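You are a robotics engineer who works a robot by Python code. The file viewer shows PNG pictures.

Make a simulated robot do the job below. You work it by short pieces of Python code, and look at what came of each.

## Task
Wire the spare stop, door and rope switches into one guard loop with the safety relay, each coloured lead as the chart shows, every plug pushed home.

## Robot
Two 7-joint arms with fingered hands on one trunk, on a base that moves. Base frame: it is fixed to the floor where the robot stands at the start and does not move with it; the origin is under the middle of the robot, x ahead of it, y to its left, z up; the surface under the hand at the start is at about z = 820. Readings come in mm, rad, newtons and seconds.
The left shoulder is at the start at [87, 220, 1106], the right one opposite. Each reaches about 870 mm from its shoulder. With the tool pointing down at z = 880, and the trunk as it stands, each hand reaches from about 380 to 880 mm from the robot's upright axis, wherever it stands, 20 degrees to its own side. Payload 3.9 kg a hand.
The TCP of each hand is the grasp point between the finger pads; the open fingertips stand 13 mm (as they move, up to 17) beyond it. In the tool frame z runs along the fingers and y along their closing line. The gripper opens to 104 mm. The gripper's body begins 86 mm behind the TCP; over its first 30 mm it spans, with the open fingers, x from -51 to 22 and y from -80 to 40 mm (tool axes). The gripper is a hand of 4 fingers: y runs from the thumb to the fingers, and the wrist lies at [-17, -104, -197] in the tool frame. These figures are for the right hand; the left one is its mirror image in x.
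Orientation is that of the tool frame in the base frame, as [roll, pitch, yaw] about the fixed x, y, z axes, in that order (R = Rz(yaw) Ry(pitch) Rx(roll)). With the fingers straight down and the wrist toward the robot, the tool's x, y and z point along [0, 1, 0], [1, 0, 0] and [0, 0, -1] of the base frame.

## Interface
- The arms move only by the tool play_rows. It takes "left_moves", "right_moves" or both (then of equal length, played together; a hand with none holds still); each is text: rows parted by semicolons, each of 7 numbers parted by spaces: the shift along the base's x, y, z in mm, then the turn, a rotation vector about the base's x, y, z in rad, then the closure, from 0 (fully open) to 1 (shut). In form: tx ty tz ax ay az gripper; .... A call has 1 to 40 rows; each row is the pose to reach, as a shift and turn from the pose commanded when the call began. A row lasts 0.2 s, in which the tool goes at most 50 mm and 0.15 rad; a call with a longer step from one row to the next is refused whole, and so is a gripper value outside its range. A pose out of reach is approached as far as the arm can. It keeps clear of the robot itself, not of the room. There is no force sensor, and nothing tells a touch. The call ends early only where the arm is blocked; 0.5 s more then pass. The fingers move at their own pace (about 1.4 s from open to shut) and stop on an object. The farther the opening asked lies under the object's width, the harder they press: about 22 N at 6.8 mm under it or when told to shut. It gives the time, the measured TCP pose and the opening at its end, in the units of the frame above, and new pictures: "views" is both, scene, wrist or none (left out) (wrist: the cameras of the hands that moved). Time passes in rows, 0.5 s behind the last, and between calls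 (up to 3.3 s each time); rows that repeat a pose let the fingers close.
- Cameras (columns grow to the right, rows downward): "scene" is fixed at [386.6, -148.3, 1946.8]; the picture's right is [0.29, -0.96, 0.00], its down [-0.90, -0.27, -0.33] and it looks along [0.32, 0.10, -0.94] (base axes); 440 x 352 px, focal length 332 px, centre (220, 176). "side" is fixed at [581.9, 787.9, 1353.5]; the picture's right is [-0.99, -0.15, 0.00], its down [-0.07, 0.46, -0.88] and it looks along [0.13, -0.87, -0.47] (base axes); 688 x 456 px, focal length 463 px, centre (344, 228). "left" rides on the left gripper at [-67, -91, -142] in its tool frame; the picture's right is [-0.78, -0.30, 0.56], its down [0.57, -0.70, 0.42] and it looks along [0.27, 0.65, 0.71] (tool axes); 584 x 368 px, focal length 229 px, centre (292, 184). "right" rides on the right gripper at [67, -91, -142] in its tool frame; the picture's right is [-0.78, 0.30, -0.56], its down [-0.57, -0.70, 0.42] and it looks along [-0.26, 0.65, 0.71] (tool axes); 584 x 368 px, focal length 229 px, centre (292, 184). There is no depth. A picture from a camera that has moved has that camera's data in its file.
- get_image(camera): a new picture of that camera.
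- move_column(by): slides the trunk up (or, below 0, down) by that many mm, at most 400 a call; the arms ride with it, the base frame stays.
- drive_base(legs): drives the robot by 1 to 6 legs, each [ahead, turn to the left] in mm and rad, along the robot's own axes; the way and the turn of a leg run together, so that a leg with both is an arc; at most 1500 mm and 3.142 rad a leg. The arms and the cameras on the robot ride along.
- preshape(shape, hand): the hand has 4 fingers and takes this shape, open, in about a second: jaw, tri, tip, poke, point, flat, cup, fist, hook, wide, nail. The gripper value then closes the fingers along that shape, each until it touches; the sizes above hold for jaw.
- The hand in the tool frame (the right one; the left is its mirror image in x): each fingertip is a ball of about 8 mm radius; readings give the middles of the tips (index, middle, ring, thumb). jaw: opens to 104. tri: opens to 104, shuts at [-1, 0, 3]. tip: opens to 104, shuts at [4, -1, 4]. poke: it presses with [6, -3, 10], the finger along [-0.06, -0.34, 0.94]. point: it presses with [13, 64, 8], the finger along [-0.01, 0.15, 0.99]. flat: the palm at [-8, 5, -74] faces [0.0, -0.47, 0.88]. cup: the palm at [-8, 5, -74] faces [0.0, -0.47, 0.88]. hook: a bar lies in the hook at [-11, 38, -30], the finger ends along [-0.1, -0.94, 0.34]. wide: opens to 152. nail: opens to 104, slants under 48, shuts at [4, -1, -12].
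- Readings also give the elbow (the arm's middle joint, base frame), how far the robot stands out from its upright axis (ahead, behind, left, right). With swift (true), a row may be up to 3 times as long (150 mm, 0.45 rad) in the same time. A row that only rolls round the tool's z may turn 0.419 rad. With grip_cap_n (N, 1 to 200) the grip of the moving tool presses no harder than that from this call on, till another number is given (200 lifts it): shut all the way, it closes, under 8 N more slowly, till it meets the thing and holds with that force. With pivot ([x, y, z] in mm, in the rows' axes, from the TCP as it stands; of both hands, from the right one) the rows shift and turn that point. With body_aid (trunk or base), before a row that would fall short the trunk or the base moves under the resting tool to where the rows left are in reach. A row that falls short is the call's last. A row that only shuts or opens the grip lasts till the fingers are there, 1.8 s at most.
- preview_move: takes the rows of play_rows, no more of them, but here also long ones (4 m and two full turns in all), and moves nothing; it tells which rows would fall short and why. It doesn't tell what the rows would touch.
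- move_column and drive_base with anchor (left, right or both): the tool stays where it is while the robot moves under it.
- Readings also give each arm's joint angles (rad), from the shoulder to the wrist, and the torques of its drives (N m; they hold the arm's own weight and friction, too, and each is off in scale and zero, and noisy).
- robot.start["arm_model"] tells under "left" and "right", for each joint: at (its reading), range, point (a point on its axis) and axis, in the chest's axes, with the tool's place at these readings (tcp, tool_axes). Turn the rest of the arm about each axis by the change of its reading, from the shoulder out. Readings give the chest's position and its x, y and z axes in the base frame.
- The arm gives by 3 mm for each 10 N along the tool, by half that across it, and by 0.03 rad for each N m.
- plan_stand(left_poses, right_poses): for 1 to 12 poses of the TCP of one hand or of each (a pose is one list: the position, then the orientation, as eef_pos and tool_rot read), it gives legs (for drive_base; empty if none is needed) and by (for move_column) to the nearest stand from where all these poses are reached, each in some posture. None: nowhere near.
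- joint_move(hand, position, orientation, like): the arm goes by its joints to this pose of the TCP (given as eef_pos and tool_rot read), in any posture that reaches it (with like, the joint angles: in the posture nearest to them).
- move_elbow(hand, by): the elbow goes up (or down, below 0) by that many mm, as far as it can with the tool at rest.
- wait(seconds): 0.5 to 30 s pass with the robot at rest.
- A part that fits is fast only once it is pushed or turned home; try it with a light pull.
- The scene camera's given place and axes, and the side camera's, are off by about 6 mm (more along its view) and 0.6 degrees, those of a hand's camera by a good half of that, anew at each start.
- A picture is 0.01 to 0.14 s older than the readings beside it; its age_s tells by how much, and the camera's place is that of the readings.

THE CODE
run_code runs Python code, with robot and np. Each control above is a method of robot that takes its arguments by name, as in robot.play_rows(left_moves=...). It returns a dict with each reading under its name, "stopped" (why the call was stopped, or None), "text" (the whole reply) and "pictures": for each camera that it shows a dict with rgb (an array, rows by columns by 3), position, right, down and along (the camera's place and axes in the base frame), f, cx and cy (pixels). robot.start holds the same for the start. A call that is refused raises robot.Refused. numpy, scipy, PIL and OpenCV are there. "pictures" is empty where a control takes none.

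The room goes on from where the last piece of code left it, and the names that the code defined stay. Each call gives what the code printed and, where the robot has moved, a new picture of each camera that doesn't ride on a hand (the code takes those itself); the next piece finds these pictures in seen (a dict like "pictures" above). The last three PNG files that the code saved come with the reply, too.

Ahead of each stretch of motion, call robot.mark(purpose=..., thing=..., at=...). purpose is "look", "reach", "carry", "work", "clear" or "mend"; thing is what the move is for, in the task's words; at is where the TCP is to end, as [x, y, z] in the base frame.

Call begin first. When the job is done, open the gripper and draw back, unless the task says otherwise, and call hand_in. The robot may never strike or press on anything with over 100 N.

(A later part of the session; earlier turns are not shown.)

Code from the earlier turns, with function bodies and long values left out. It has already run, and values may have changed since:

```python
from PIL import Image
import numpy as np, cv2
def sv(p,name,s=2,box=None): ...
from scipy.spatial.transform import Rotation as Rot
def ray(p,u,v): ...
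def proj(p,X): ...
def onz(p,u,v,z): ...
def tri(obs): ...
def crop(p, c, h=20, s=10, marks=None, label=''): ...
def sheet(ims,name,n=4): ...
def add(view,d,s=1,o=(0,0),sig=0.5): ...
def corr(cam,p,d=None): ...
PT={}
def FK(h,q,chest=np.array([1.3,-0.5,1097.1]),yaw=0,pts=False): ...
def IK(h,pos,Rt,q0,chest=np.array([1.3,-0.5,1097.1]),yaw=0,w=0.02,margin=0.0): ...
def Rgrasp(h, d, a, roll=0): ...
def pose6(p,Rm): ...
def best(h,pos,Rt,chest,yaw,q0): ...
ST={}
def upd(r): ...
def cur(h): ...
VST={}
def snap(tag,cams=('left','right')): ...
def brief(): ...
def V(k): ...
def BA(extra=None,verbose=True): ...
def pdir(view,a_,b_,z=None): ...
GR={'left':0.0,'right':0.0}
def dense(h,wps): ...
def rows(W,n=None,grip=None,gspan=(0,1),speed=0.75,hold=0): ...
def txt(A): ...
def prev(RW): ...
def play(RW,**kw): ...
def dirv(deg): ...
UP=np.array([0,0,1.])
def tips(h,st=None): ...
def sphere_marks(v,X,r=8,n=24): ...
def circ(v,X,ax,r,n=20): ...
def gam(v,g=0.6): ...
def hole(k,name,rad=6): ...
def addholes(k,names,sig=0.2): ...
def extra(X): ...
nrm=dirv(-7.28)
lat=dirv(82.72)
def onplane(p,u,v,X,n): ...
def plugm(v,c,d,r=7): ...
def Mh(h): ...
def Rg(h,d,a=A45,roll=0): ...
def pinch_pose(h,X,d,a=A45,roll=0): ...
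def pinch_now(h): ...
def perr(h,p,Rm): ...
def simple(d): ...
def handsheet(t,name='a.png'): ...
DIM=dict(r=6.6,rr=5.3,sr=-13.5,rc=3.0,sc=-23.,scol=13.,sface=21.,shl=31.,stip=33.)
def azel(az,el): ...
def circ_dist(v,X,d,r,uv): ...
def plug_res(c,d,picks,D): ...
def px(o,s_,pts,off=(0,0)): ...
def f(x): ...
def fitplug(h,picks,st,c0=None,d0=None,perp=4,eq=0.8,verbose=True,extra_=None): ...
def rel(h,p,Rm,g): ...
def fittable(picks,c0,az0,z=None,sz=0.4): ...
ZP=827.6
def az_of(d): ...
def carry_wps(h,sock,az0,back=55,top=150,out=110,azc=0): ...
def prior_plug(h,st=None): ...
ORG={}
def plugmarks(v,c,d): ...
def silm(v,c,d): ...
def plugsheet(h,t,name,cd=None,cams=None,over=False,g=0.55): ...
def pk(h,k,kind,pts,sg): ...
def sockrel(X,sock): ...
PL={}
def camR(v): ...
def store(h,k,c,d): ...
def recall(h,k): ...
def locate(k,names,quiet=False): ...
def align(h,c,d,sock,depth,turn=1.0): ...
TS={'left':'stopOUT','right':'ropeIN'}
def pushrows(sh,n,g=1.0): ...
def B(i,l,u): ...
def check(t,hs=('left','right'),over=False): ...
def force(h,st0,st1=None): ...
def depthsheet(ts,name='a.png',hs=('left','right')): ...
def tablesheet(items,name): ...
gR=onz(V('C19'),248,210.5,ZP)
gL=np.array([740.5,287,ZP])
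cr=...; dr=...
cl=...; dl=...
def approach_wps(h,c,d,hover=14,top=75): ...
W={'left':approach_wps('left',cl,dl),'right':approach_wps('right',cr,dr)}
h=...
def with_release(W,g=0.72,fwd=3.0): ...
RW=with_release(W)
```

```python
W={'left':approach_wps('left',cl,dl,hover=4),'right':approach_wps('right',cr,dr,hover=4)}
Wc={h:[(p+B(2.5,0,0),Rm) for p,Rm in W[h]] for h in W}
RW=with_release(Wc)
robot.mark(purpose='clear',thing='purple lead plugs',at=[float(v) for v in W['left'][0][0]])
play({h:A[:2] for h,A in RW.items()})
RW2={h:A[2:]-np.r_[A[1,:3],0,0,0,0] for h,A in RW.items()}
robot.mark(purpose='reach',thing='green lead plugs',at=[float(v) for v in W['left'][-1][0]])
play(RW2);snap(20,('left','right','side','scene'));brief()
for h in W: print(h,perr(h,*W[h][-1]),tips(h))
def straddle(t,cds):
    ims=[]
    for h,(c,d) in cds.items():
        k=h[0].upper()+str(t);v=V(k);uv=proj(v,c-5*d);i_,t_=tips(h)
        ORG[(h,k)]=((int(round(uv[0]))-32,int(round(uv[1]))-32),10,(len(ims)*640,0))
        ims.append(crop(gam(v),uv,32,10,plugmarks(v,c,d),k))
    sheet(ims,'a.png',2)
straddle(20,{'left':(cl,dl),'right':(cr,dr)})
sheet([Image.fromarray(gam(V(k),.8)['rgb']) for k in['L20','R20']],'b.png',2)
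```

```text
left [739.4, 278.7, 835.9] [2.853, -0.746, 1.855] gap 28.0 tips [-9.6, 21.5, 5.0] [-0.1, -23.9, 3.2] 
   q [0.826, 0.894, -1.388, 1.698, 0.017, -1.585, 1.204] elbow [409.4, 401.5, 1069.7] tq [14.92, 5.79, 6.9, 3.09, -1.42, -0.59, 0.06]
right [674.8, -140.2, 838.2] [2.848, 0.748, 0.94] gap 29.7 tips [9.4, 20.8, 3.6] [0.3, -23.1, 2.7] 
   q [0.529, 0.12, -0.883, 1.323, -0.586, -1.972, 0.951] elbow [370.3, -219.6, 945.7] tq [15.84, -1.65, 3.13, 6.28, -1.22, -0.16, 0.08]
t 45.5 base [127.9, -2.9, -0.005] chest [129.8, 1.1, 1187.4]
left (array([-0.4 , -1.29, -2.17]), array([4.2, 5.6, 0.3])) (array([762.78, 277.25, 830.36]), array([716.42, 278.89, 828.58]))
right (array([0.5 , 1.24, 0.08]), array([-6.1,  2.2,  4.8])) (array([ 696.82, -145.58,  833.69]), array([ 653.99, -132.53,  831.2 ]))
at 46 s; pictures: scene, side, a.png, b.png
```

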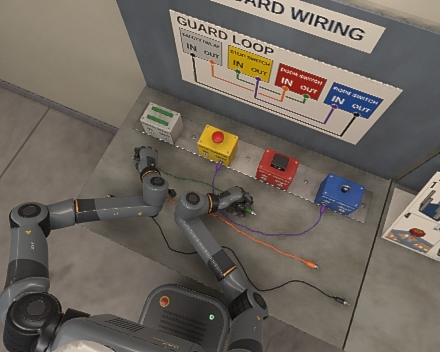

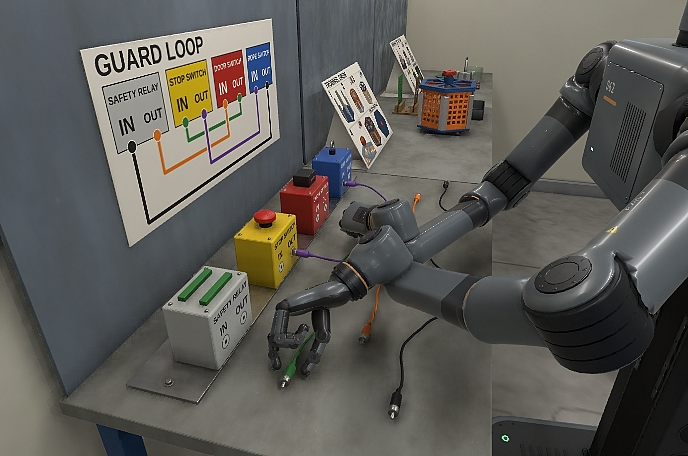

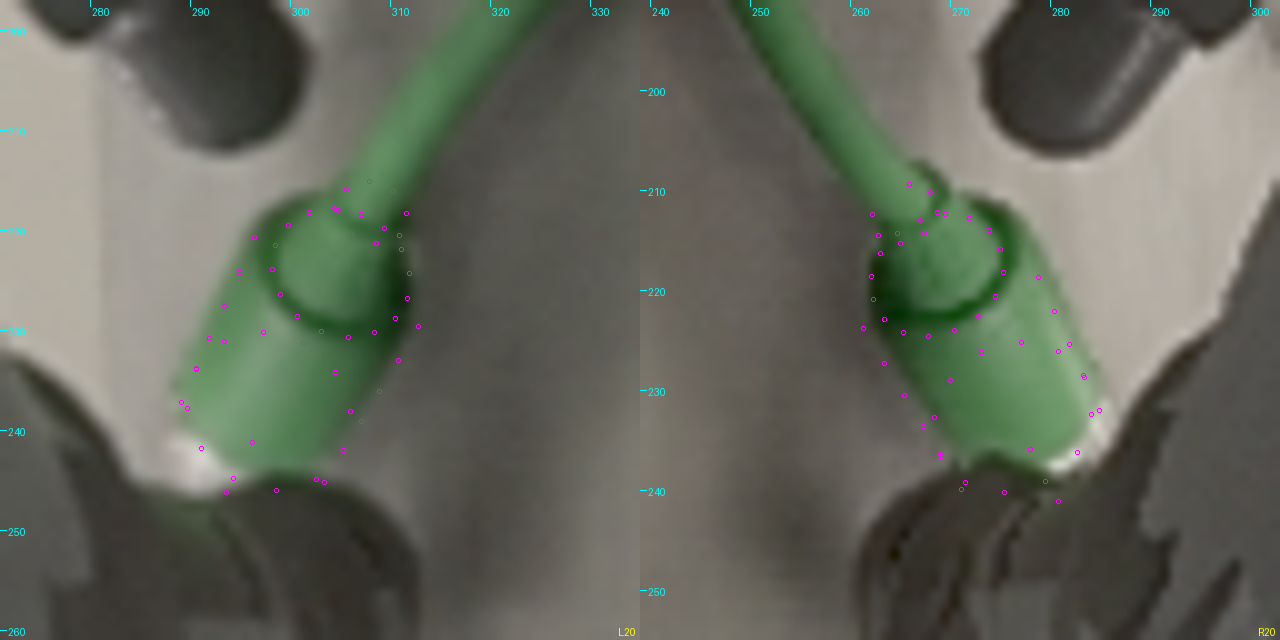

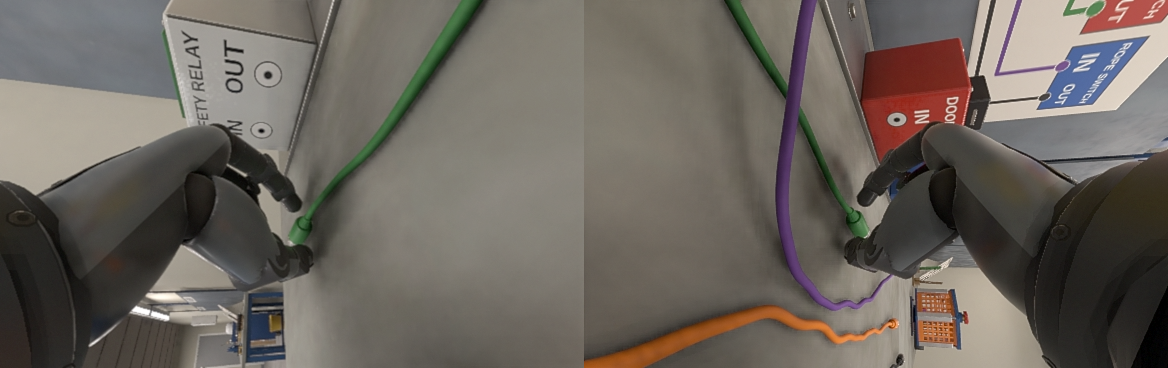

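```python
def close_on(cds,adj=None,zc=825.8):
    RW={}
    for h,(c,d) in cds.items():
        g=c-5*d;g[2]=zc
        if adj: g=g+adj[h]
        e=np.array(rel(h,*pinch_pose(h,g,d),0.79));print(h,e)
        RW[h]=np.array([np.r_[e[:6]*.6,0.755],e,np.r_[e[:6],1]])
    play(RW,grip_cap_n=6)
def holdsheet(t,hs=('left','right')):
    ims=[]
    for h in hs:
        k=h[0].upper()+str(t);v=V(k);i_,t_=tips(h);print(h,'tips',i_,t_,'dist',np.linalg.norm(i_-t_).round(1),'gap',ST[h+'_finger_gap'])
        ims.append(crop(gam(v),(297,228) if h=='left' else (277,222),32,10,sphere_marks(v,i_)+sphere_marks(v,t_),k))
    sheet(ims,'a.png',2)
close_on({'left':(cl,dl),'right':(cr,dr)},{'left':B(0,0,0.4),'right':B(0.7,0,0.4)})
snap(21,('left','right'));brief();holdsheet(21)
```

```text
left [ 0.36  0.79 -4.23 -0.   -0.01 -0.    0.79]
right [ 0.34 -0.85 -6.48  0.01 -0.   -0.    0.79]
left [740.2, 280.0, 835.2] [2.841, -0.738, 1.865] gap 7.7 tips [-8.3, 10.9, 3.8] [1.6, -14.3, 2.8] 
   q [0.819, 0.892, -1.388, 1.691, 0.003, -1.574, 1.22] elbow [409.7, 402.6, 1066.9] tq [13.84, 6.09, 6.07, 3.35, -0.82, -0.37, 0.08]
right [673.0, -140.5, 835.2] [2.857, 0.74, 0.94] gap 16.0 tips [8.0, 12.3, 2.8] [-0.6, -13.1, 1.7] 
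   q [0.525, 0.117, -0.878, 1.316, -0.583, -1.965, 0.962] elbow [366.3, -220.1, 945.8] tq [12.84, -0.8, 2.58, 5.43, -0.51, -0.23, 0.09]
t 47.5 base [127.9, -2.9, -0.005] chest [129.3, -0.5, 1187.9]
left tips [752.94 277.73 829.32] [726.23 281.86 831.17] dist 27.1 gap 7.7
right tips [ 686.96 -142.74  830.37] [ 660.86 -136.62  831.68] dist 26.8 gap 16.0
at 47 s; pictures: scene, side, a.png
```

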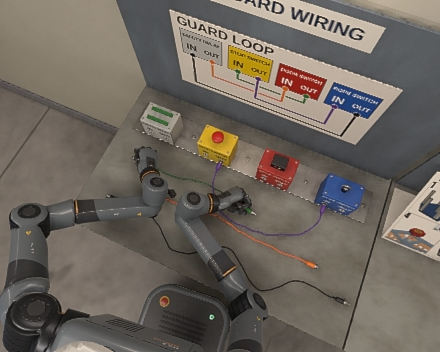

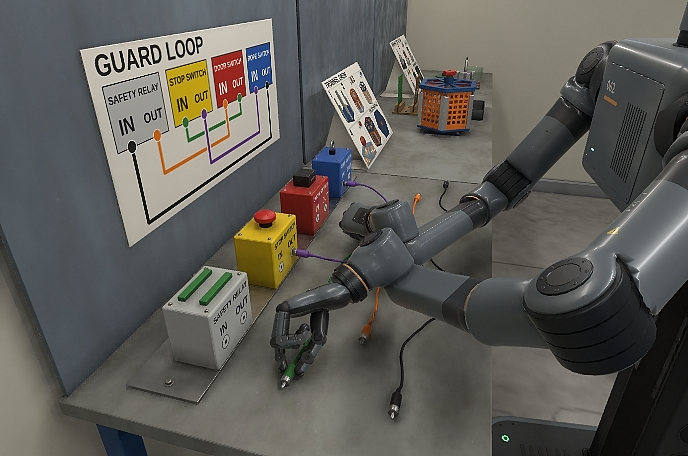

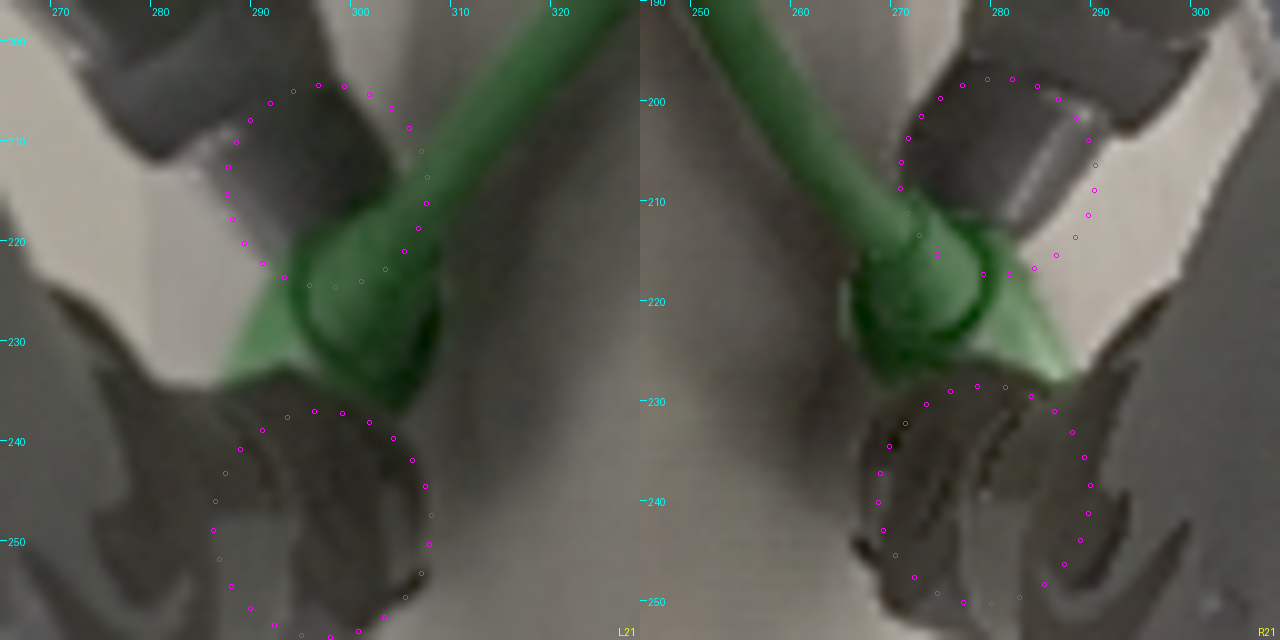

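```python
TS={'left':'stopIN','right':'doorOUT'}
def lift(dz=24,hs=('left','right')):
    A=np.array([[0,0,dz*.25,0,0,0,1],[0,0,dz*.6,0,0,0,1],[0,0,dz,0,0,0,1]],float);play({h:A for h in hs})
robot.mark(purpose='carry',thing='green lead to stop switch IN and door switch OUT',at=[float(v) for v in PT['stopIN']-nrm*55])
lift();i_,t_=tips('left');i2,t2=tips('right');print(np.linalg.norm(i_-t_),np.linalg.norm(i2-t2))
W={'left':carry_wps('left','stopIN',85.8,top=75,out=105,azc=2.5),'right':carry_wps('right','doorOUT',-106.4,top=75,out=105,azc=-5)}
for h in W: print([w[0].round() for w in W[h]])
RW=rows(W,speed=0.7);prev(RW)
snap(22,('left','right'));holdsheet(22)
```

```text
27.041264763320605 27.133374283343326
[array([732., 226., 907.]), array([717., 108., 933.]), array([734.,  62., 907.]), array([762.,  58., 867.])]
[array([ 673., -161.,  906.]), array([ 678., -201.,  933.]), array([ 699., -217.,  907.]), array([ 726., -221.,  867.])]
23 rows: every row is in reach
left fingertips at the last pose, as now bent (base frame): [[760.0, 46.0, 861.0], [732.0, 70.0, 912.0], [740.0, 77.0, 930.0], [763.0, 73.0, 863.0]]
right fingertips at the last pose, as now bent (base frame): [[728.0, -207.0, 860.0], [694.0, -223.0, 909.0], [700.0, -232.0, 927.0], [724.0, -233.0, 861.0]]
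left tips [752.18 277.71 851.97] [725.31 280.03 853.95] dist 27.0 gap 5.7
right tips [ 688.28 -146.13  851.64] [ 661.75 -140.74  853.46] dist 27.1 gap 10.6
at 49 s; pictures: scene, side, a.png
```

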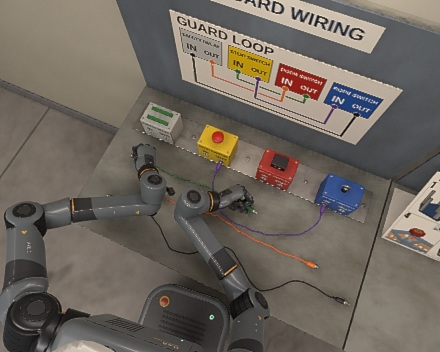

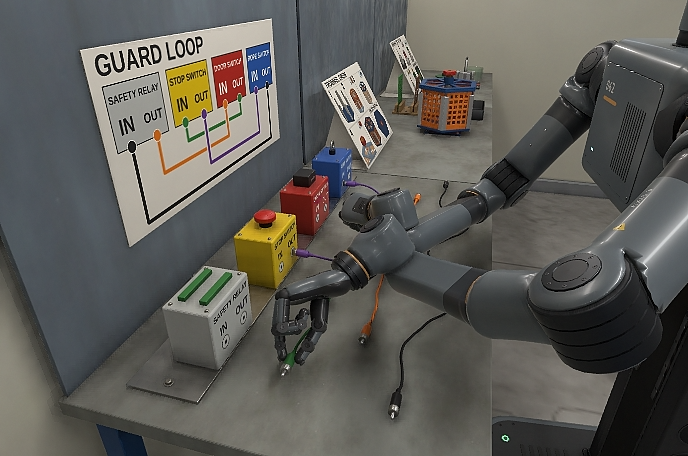

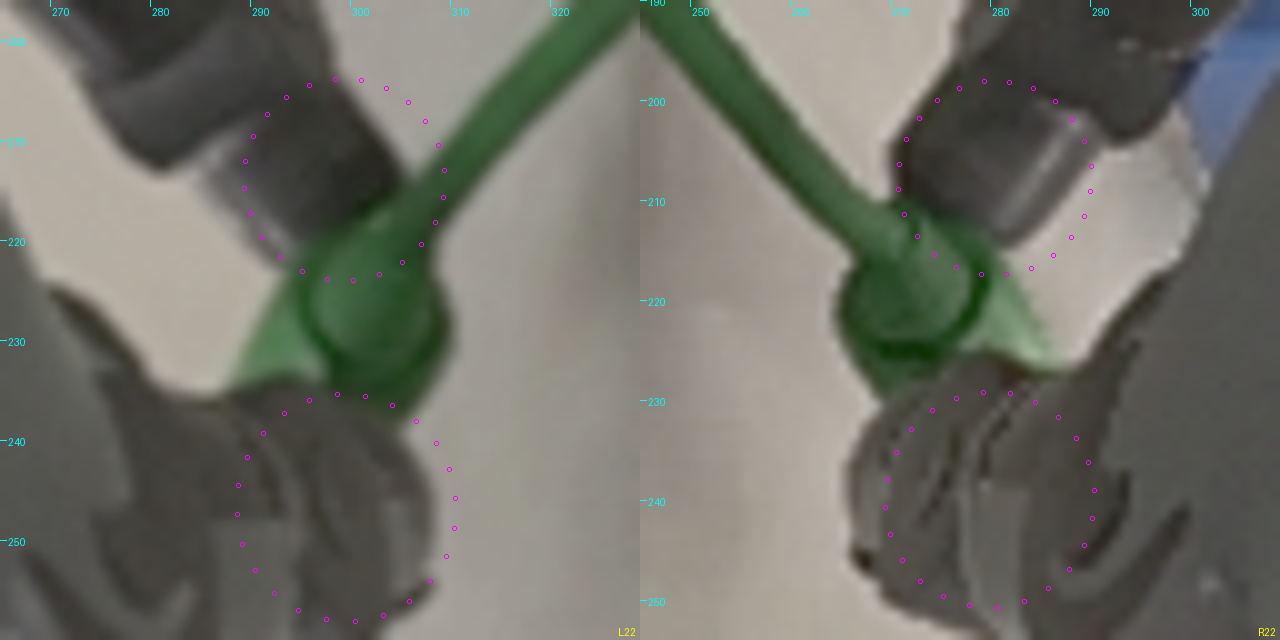

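```python
def simulate(RW):
    out={}
    for h,A in RW.items():
        p0,R0=cur(h);q=np.array(ST[h+'_joint angles']);ch=np.array(ST['chest position']);yw=ST['robot x, y, heading'][2];E=[];Wr=[]
        for r in A:
            q,ep,er=IK(h,p0+r[:3],Rot.from_rotvec(r[3:6]).as_matrix()@R0,q,ch,yw)
            pts=FK(h,q,ch,yw,True)[2];E.append(pts[3]);Wr.append(pts[5])
        E=np.array(E);out[h]=np.array(Wr);print(h,'elbow min z',E[:,2].min().round(),'at',E[E[:,2].argmin()].round(),'end',E[-1].round(),'q end',q,'err',round(ep,1))
    if len(out)==2: print('wrists min dist',np.linalg.norm(out['left']-out['right'],axis=1).min().round())
    return E
E=simulate(RW)
if E[:,2].min()>915:
    play(RW,grip_cap_n=200);snap(23,('left','right','side','scene'));brief()
    for h in W: print(h,perr(h,*W[h][-1]),tips(h))
    sheet([Image.fromarray(gam(V(k),.8)['rgb']) for k in['L23','R23']],'c.png',2)
    plugsheet('left',23,'a.png');plugsheet('right',23,'b.png')
```

```text
left elbow min z 1079.0 at [ 407.  408. 1079.] end [ 400.  423. 1096.] q end [ 0.85  1.01 -1.35  1.68 -0.26 -0.07  0.64] err 0.0
right elbow min z 943.0 at [ 355. -270.  943.] end [ 273. -481. 1072.] q end [ 0.26  1.19 -0.8   1.95  0.12 -0.22  0.12] err 0.0
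wrists min dist 121.0
left [760.5, 60.0, 869.1] [2.844, -0.736, 0.279] gap 6.3 tips [-8.2, 9.4, 4.0] [2.1, -13.9, 3.1] 
   q [0.846, 1.018, -1.353, 1.691, -0.255, -0.073, 0.634] elbow [399.1, 425.6, 1095.5] tq [15.45, 6.5, 7.84, 3.51, -0.2, -0.04, 0.06]
right [725.7, -222.2, 865.3] [2.841, 0.738, 2.567] gap 10.2 tips [8.3, 10.9, 4.2] [-0.4, -11.4, 1.8] 
   q [0.223, 1.154, -0.756, 1.957, 0.18, -0.241, 0.026] elbow [269.2, -477.7, 1061.7] tq [12.03, 6.88, 7.29, 4.71, -0.72, 1.02, 0.06]
t 53.7 base [127.9, -2.9, -0.005] chest [129.6, 0.1, 1187.2]
left (array([-1.06,  1.82,  1.7 ]), array([-3.6,  3.6, -1.3])) (array([758.14,  48.76, 862.8 ]), array([763.13,  73.63, 865.29]))
right (array([-0.69, -1.26, -1.92]), array([ 7.9, -0.6, -6.5])) (array([ 727.32, -209.37,  859.14]), array([ 723.2 , -232.92,  861.8 ]))
at 54 s; pictures: scene, side, c.png, a.png, b.png
```

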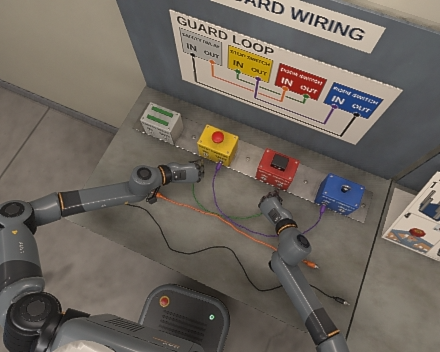

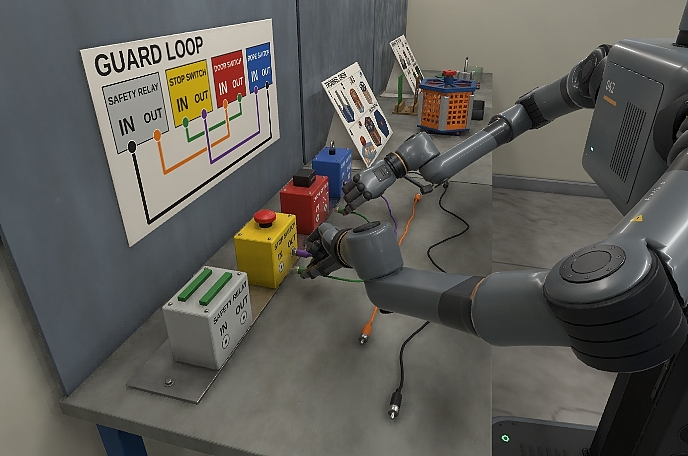

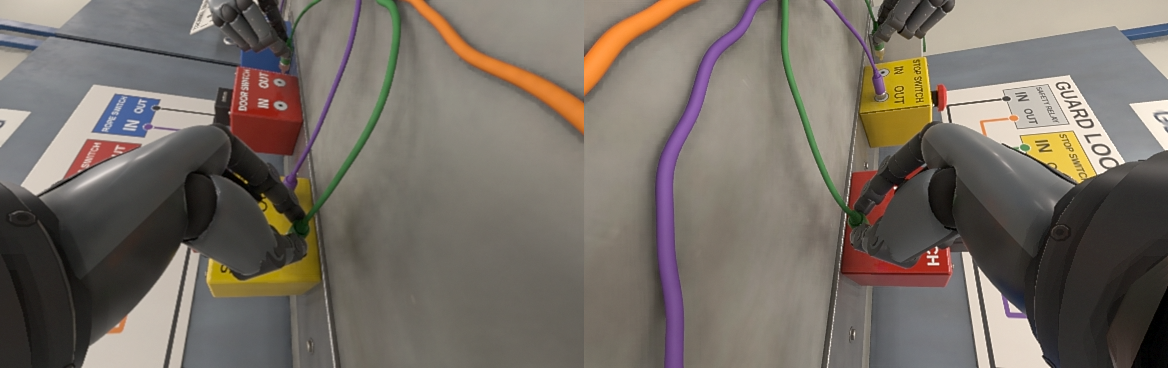

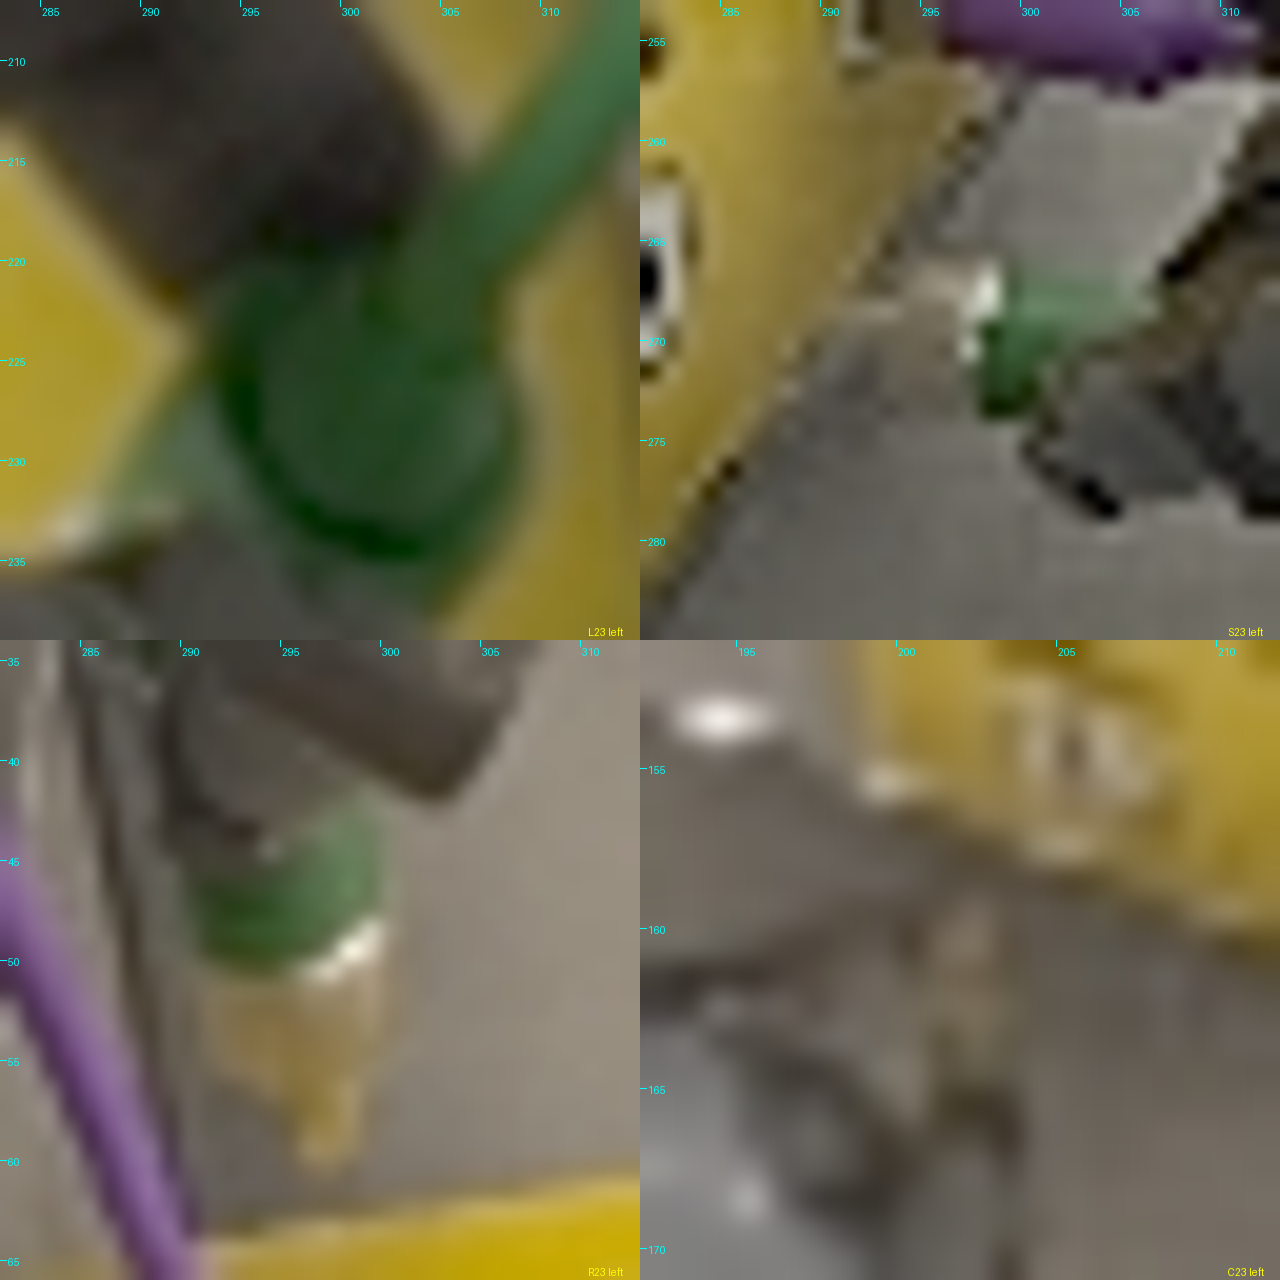

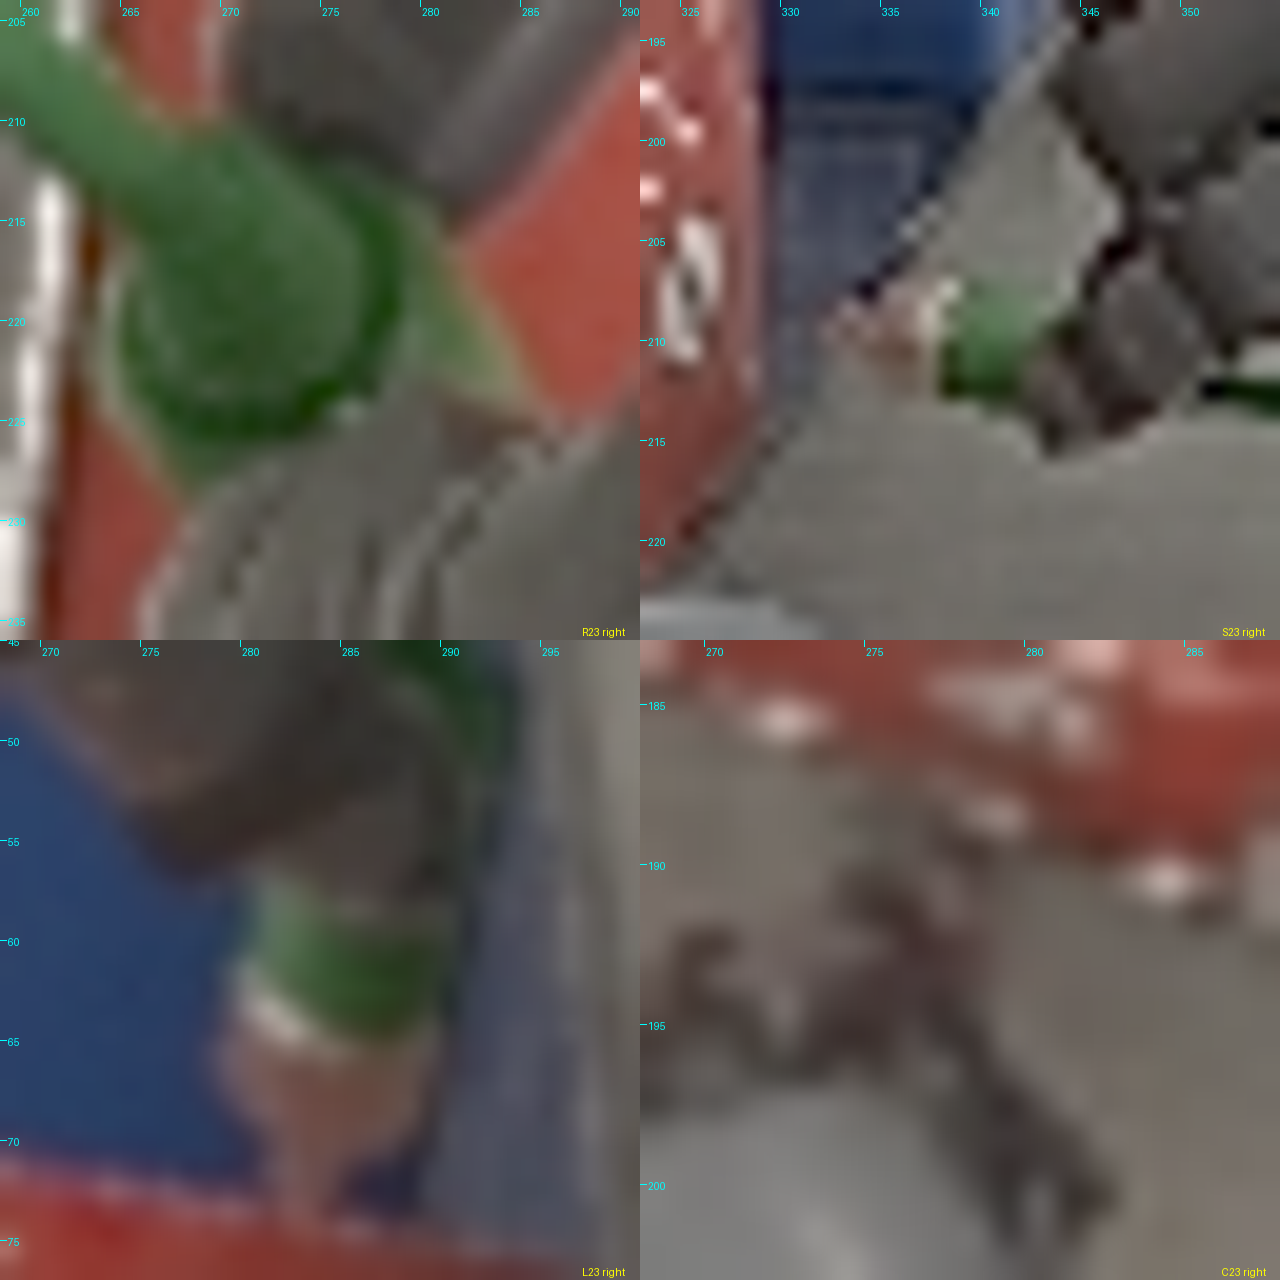

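```python
VIS={'left':['doorIN','doorOUT'],'right':['stopIN']}
for h in TS: locate(h[0].upper()+'23',VIS[h])
h='left'
pL=[pk(h,'L23','ring',[(240,400),(265,470),(320,525),(400,545),(480,510),(515,430),(250,310)],.4),pk(h,'L23','sil',[(180,345),(135,420),(90,500),(530,460),(490,540),(445,605)],.35),pk(h,'L23','cone',[(375,330),(420,372),(480,360)],.6),
pk(h,'S23','sil',[(1050,268),(1000,420)],.5),pk(h,'S23','stip',[(825,318)],.8),
pk(h,'R23','sil',[(193,890),(198,960),(383,850),(388,950)],.35),pk(h,'R23','col',[(215,968),(280,978),(340,958)],.5),pk(h,'R23','stip',[(326,1172)],.35)]
h='right'
pR=[pk(h,'R23','ring',[(390,280),(375,350),(320,405),(240,420),(165,395),(133,330),(370,205)],.4),pk(h,'R23','sil',[(105,380),(145,435),(190,495),(445,240),(490,315),(535,395)],.35),
pk(h,'S23','sil',[(1000,283),(990,402)],.5),pk(h,'S23','stip',[(830,328)],.6),
pk(h,'L23','sil',[(243,920),(222,1040),(450,950),(430,1080)],.35),pk(h,'L23','col',[(260,1005),(330,1050),(400,1045)],.5),pk(h,'L23','stip',[(298,1222)],.4)]
def dofit(t,pp):
    for h in pp:
        c,d=fitplug(h,pp[h],VST[h[0].upper()+str(t)],*prior_plug(h),perp=6,eq=1.5);PL[h]=(c,d);store(h,h[0].upper()+str(t),c,d)
        print('  tip rel socket (in, left, up)',sockrel(c+DIM['stip']*d,TS[h]),'rear',sockrel(c-13*d,TS[h]))
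dofit(23,{'left':pL,'right':pR})
def boxm(v,box):
    c=(PT[box+'IN']+PT[box+'OUT'])/2;m=[]
    for sg in(1,-1):
        for z in np.arange(-35,71,10): m.append(proj(v,c+B(0,sg*55,z)))
    return m
ims=[crop(gam(V('L23'),.7),(270,290),64,5,boxm(V('L23'),'stop')+[proj(V('L23'),PT['p1'])]),crop(gam(V('R23'),.7),(310,285),64,5,boxm(V('R23'),'door')+[proj(V('R23'),PT['p3'])]),
crop(gam(V('L12'),.7),(270,270),64,5,boxm(V('L12'),'stop')),crop(gam(V('R12'),.7),(300,300),64,5,boxm(V('R12'),'rope'))]
sheet(ims,'a.png',2)
```

```text
L23 doorIN [-0.5  0.7] 61;  L23 doorOUT [-0.3  0.6] 29; -> [ 0.3 -0.3 -0.1  1.2  0.8  0.3]
  R23 stopIN [-0.5  0.7] 54; -> [ 0.2 -0.3 -0.1  1.2  0.8  0.4]
left c [766.6   60.28 860.55] az,el [-10.82   0.38] +- [0.98 0.58] tip [797.64  54.35 860.76] +- [0.47 0.66 0.37]
   pinch at s -6.0 off axis [-0.06 -0.21  3.53] cost 8.8 / 32 perp -0.6 res [-1.1 -0.7  0.4  1.3  1.7  1.2  0.6  0.2  0.2 -0.1 -3.6 -0.9  0.1 -0.   0.3 -0.   1.   0.2 -0.4 -0.8 -1.   0.2  1.5 -0.   0.   0.6  0.4  0.8  0.2
 -0.1 -0.1 -0.5]
  tip rel socket (in, left, up) [-18.75   1.89   1.34] rear [-63.27   4.64   1.05]
right c [ 734.18 -220.67  856.21] az,el [-8.15  1.33] +- [1.31 0.72] tip [ 765.45 -225.15  856.95] +- [0.43 0.94 0.48]
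   pinch at s -8.7 off axis [-0.35 -1.7   4.46] cost 9.5 / 29 perp 1.6 res [-0.7  0.   0.3 -0.2  0.6  0.5  0.3 -0.5 -0.   0.4  0.4  0.3 -0.1  1.  -0.6 -2.  -0.5  2.6  2.4  0.7  2.1  0.4  0.7 -0.  -0.4 -0.3 -1.4  0.3 -1.2]
  tip rel socket (in, left, up) [-15.31   0.29  -2.26] rear [-59.89   0.96  -3.3 ]
at 54 s; pictures: a.png
```

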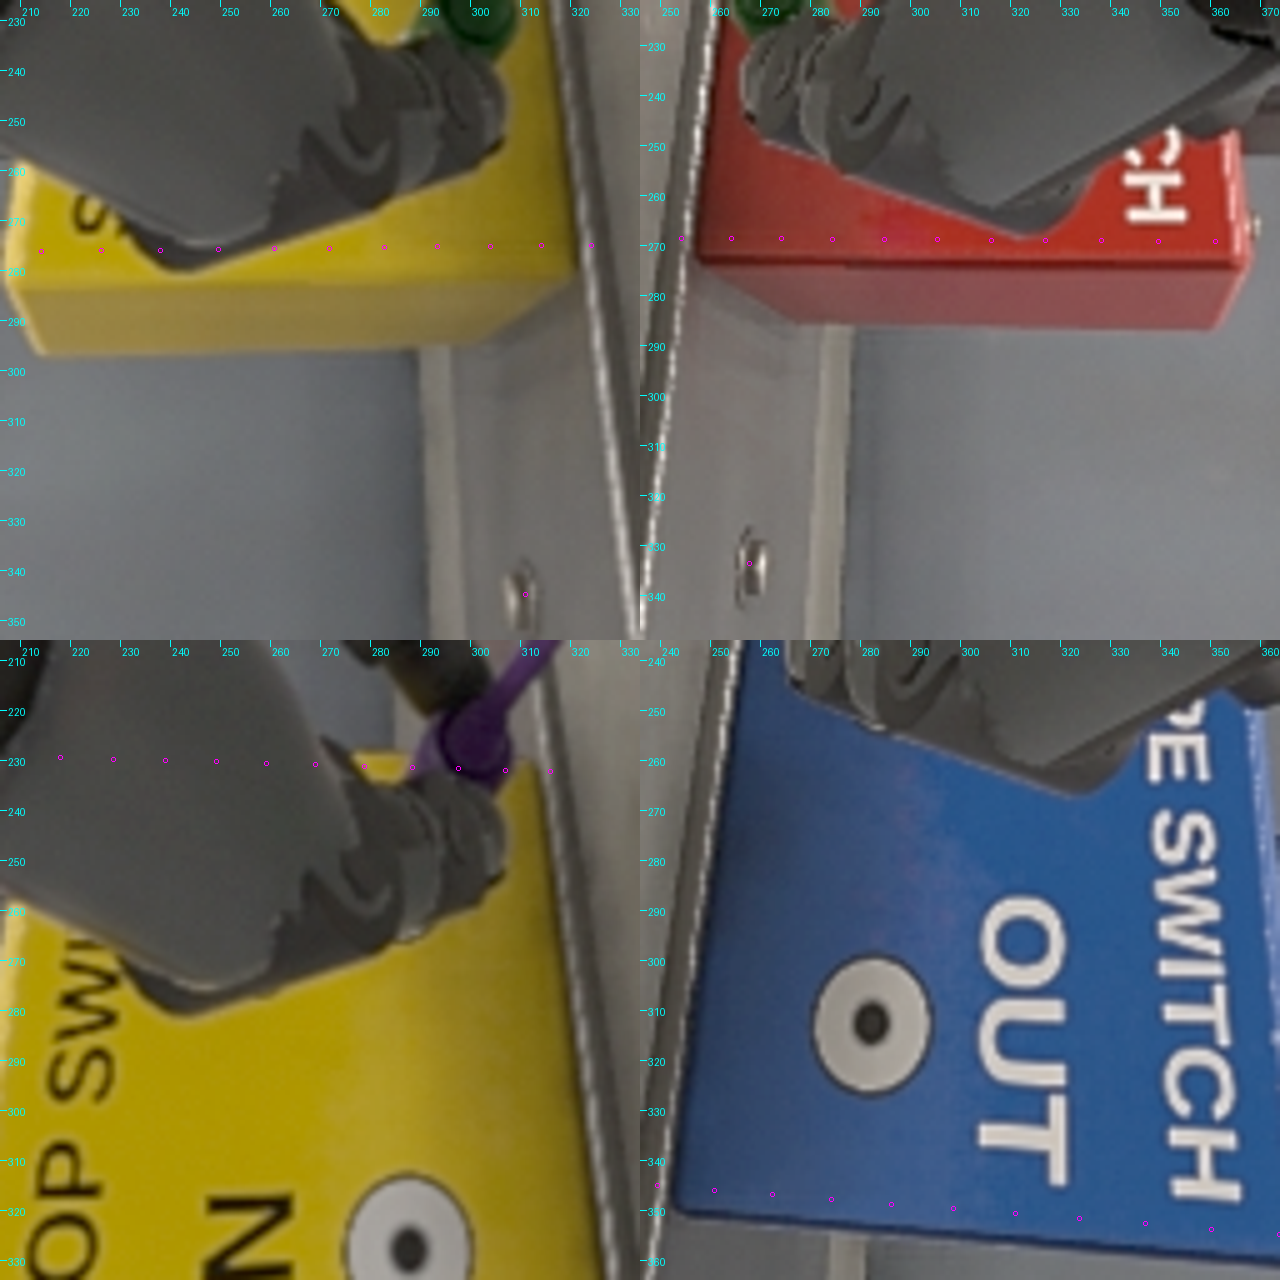

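```python
c,d=PL['left'];PL['left']=(c-0.6*lat,d)
W={h:[align(h,*PL[h],TS[h],-3.0)] for h in TS}
play(rows(W,n=4))
def check(t,hs=('left','right'),ref=None):
    snap(t,('left','right','side','scene'))
    for h in('left','right'): locate(h[0].upper()+str(t),VIS[h])
    ims=[]
    for h in hs:
        own,oth=('L','R') if h=='left' else ('R','L')
        c,d=recall(h,own+str(t));PL[h]=(c,d);X=PT[TS[h]]
        print(h,'tip rel',sockrel(c+DIM['stip']*d,TS[h]),'rear',sockrel(c-13*d,TS[h]),'gap',ST[h+'_finger_gap'],ST[h+'_fingertips'][0],ST[h+'_fingertips'][3], 'F',force(h,VST[ref]) if ref else '')
        v=V(own+str(t));ims.append(crop(gam(v,.55),proj(v,c-10*d),16,13,plugmarks(v,c,d),own+str(t)))
        for k in('S',oth):
            v=V(k+str(t));ims.append(crop(gam(v,.75),proj(v,X-9*nrm),13,16,[proj(v,X-s_*nrm) for s_ in(0,4,21,26)]+[proj(v,c+DIM['stip']*d)],k+str(t)+h))
    sheet(ims,'a.png',3)
check(24)
for h in W: print(h,perr(h,*W[h][-1]))
sheet([crop(gam(V('L24'),.7),(270,290),64,5,boxm(V('L24'),'stop')+[proj(V('L24'),PT['p1'])]),crop(gam(V('R24'),.7),(310,285),64,5,boxm(V('R24'),'door')+[proj(V('R24'),PT['p3'])])],'b.png',2)
```

```text
L24 doorIN [0.2 0.3] 69;  L24 doorOUT [0.4 0. ] 26; -> [-0.1 -0.1 -0.   0.2 -0.5 -0.4]
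  R24 stopIN [-0.7  0.5] 32; -> [ 0.4 -0.2 -0.1  0.9  1.2  0.6]
left tip rel [-0.93  0.78 -2.09] rear [-45.53   0.75  -2.26] gap 6.3 [-8.2, 9.4, 4.0] [2.1, -13.9, 3.1] F 
right tip rel [-3.93  0.02  0.48] rear [-48.53  -0.01   0.16] gap 10.3 [8.3, 10.9, 4.2] [-0.4, -11.4, 1.8] F 
left (array([ 1.89, -0.42, -2.81]), array([ 3.2, -4.2,  0.3]))
right (array([-0.04,  0.77,  0.22]), array([-0.4, -8. ,  2.5]))
at 55 s; pictures: scene, side, a.png, b.png
```

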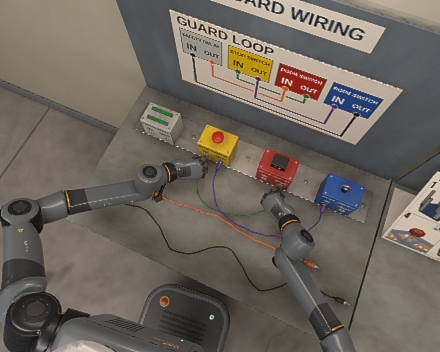

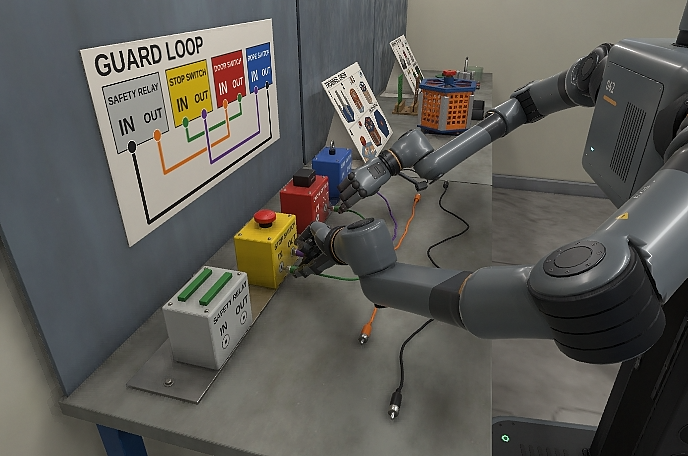

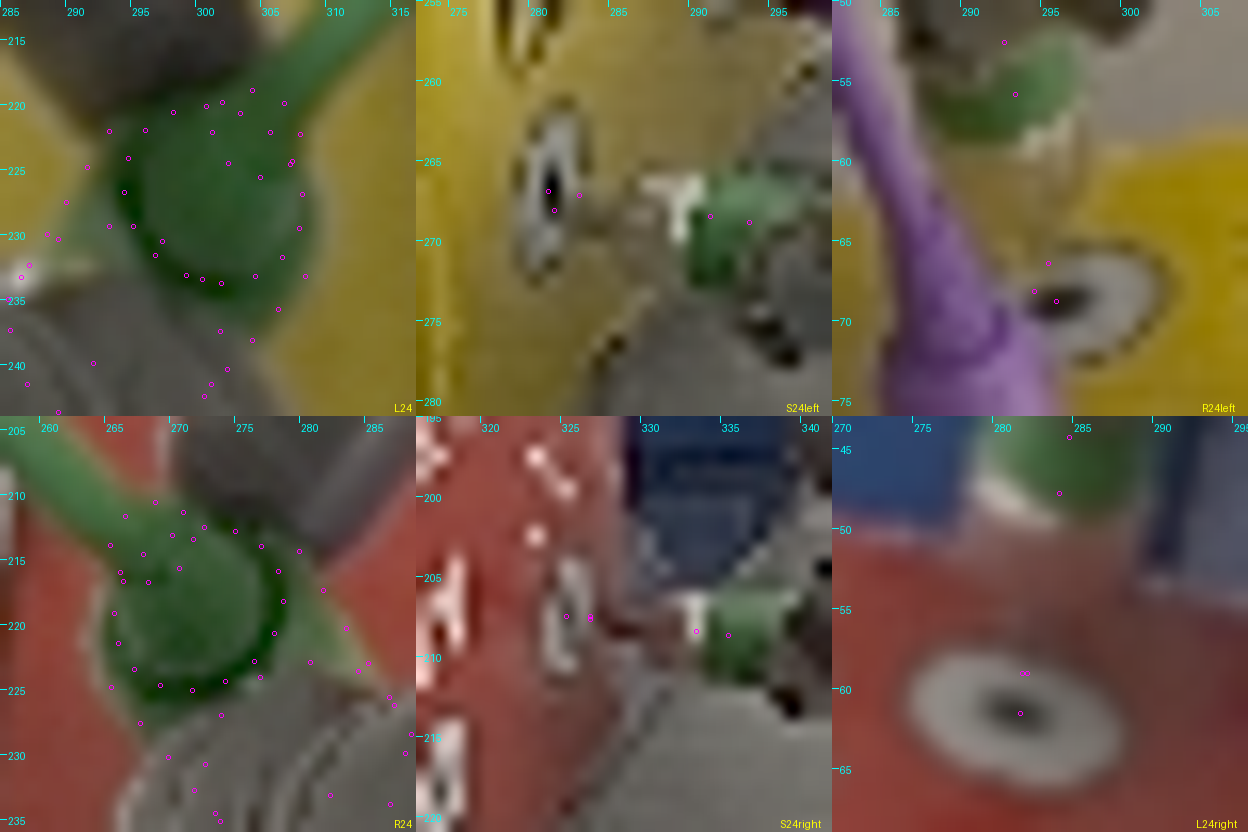

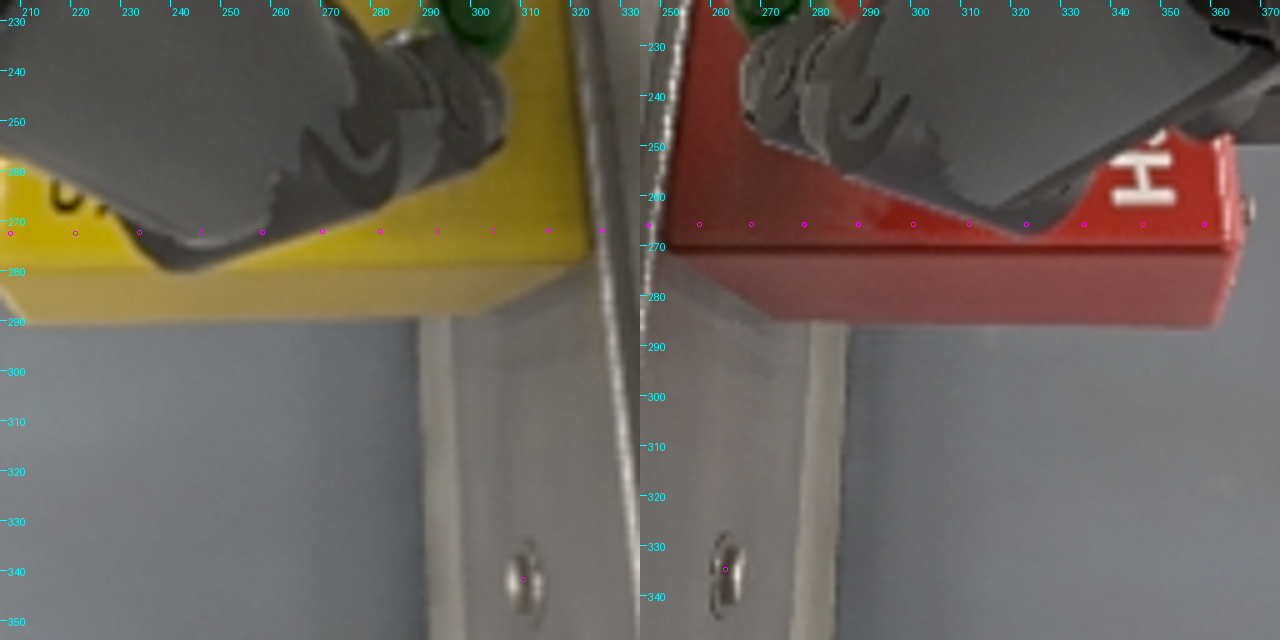

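```python
def seq(pts,g=1.0): return np.array([[*B(*p),0,0,0,g] for p in pts])
robot.mark(purpose='work',thing='green lead: push both plugs home',at=[float(v) for v in cur('left')[0]+B(11,0,2)])
play({'left':seq([(-0.5,-0.2,2.2),(1.5,-0.2,2.2),(4.5,-0.2,2.2),(8,-0.2,2.2)]),'right':seq([(1.5,0,0.4),(4.5,0,0.4),(7.5,0,0.4),(11,0,0.4)])})
check(25,ref='L24')
```

```text
L25 doorIN [-0.9  1. ] 65;  L25 doorOUT [-0.  -0.1] 11; -> [ 0.5 -0.5 -0.2  1.6  1.4  0.6]
  R25 stopIN [-0.  -0.6] 17; -> [0. 0. 0. 0. 0. 0.]
left tip rel [ 3.74 -1.19  2.  ] rear [-40.85  -1.17   1.77] gap 6.2 [-8.2, 9.4, 4.0] [0.5, -13.9, 2.9] F [3.1 0.5 0.9]
right tip rel [4.29 1.39 1.12] rear [-40.31   1.25   0.9 ] gap 9.7 [8.3, 10.9, 4.2] [-0.4, -11.4, 1.8] F [ 2.6 -0.4  0.5]
at 56 s; pictures: scene, side, a.png
```

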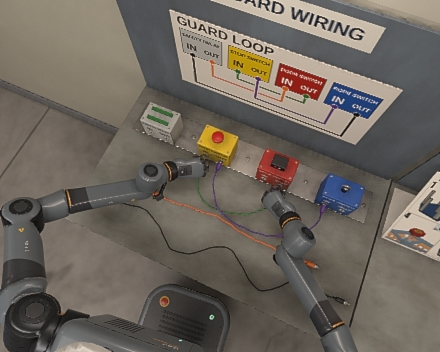

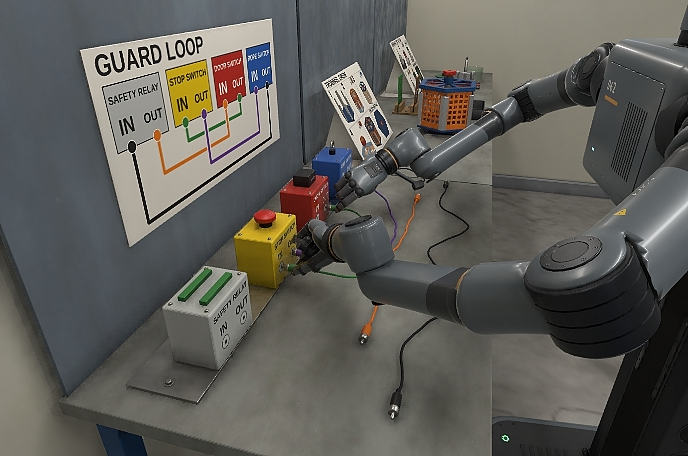

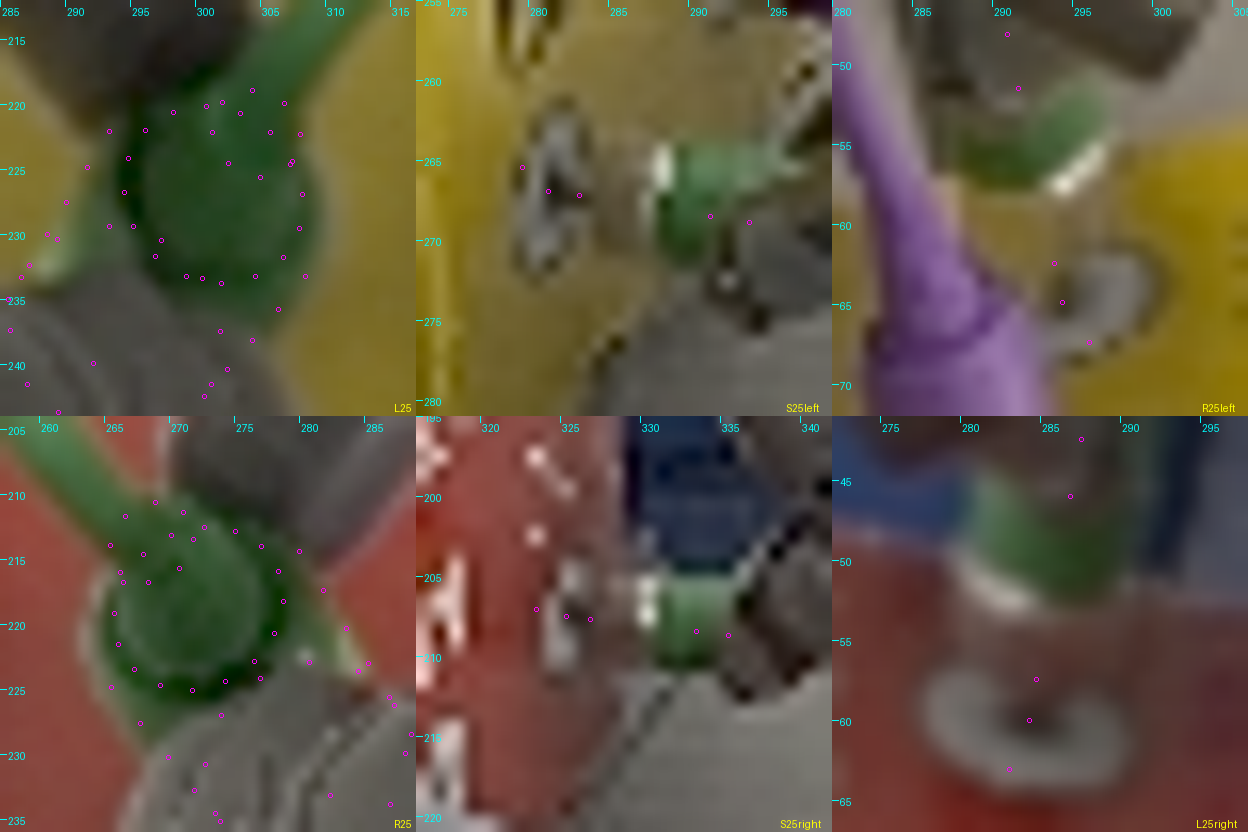

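```python
play({'left':seq([(3,0.5,-1.2),(7,0.6,-1.4),(11,0.6,-1.5),(15,0.6,-1.5)]),'right':seq([(3,-0.4,-0.6),(7,-0.5,-0.7),(11,-0.5,-0.7),(14,-0.5,-0.7)])})
check(26,ref='L24')
def depthsheet(ts,name='b.png',hs=('left','right')):
    ims=[]
    for h in hs:
        oth='R' if h=='left' else 'L'
        for k in(oth,'S'):
          for t in ts:
            v=V(k+str(t));X=PT[TS[h]];c=X-(21.6)*nrm
            ims.append(crop(gam(v,.7),proj(v,X-6*nrm),11,14,circ(v,c+13*nrm,nrm,7,14)+circ(v,X,nrm,10.5,14),k+str(t)+h))
    sheet(ims,name,2*len(ts))
depthsheet([25,26])
```

```text
L26 doorIN [-0.3  0.8] 63;  L26 doorOUT [-7.3 -3.3] -5; -> [ 0.2 -0.3 -0.2  1.2  0.5  0.2]
  R26 stopIN [-2.7 -4.7] 7; -> [0. 0. 0. 0. 0. 0.]
left tip rel [12.16 -1.18  0.69] rear [-32.44  -1.06   0.7 ] gap 6.3 [-7.3, 7.4, 3.8] [1.9, -14.7, 1.7] F [22.2 -3.6 -1.4]
right tip rel [20.96  1.13  0.74] rear [-23.64   0.97   0.58] gap 0.0 [6.8, 5.3, 4.0] [0.1, -3.8, 2.2] F [ 2.8 -1.  -1.9]
at 58 s; pictures: scene, side, a.png, b.png
```

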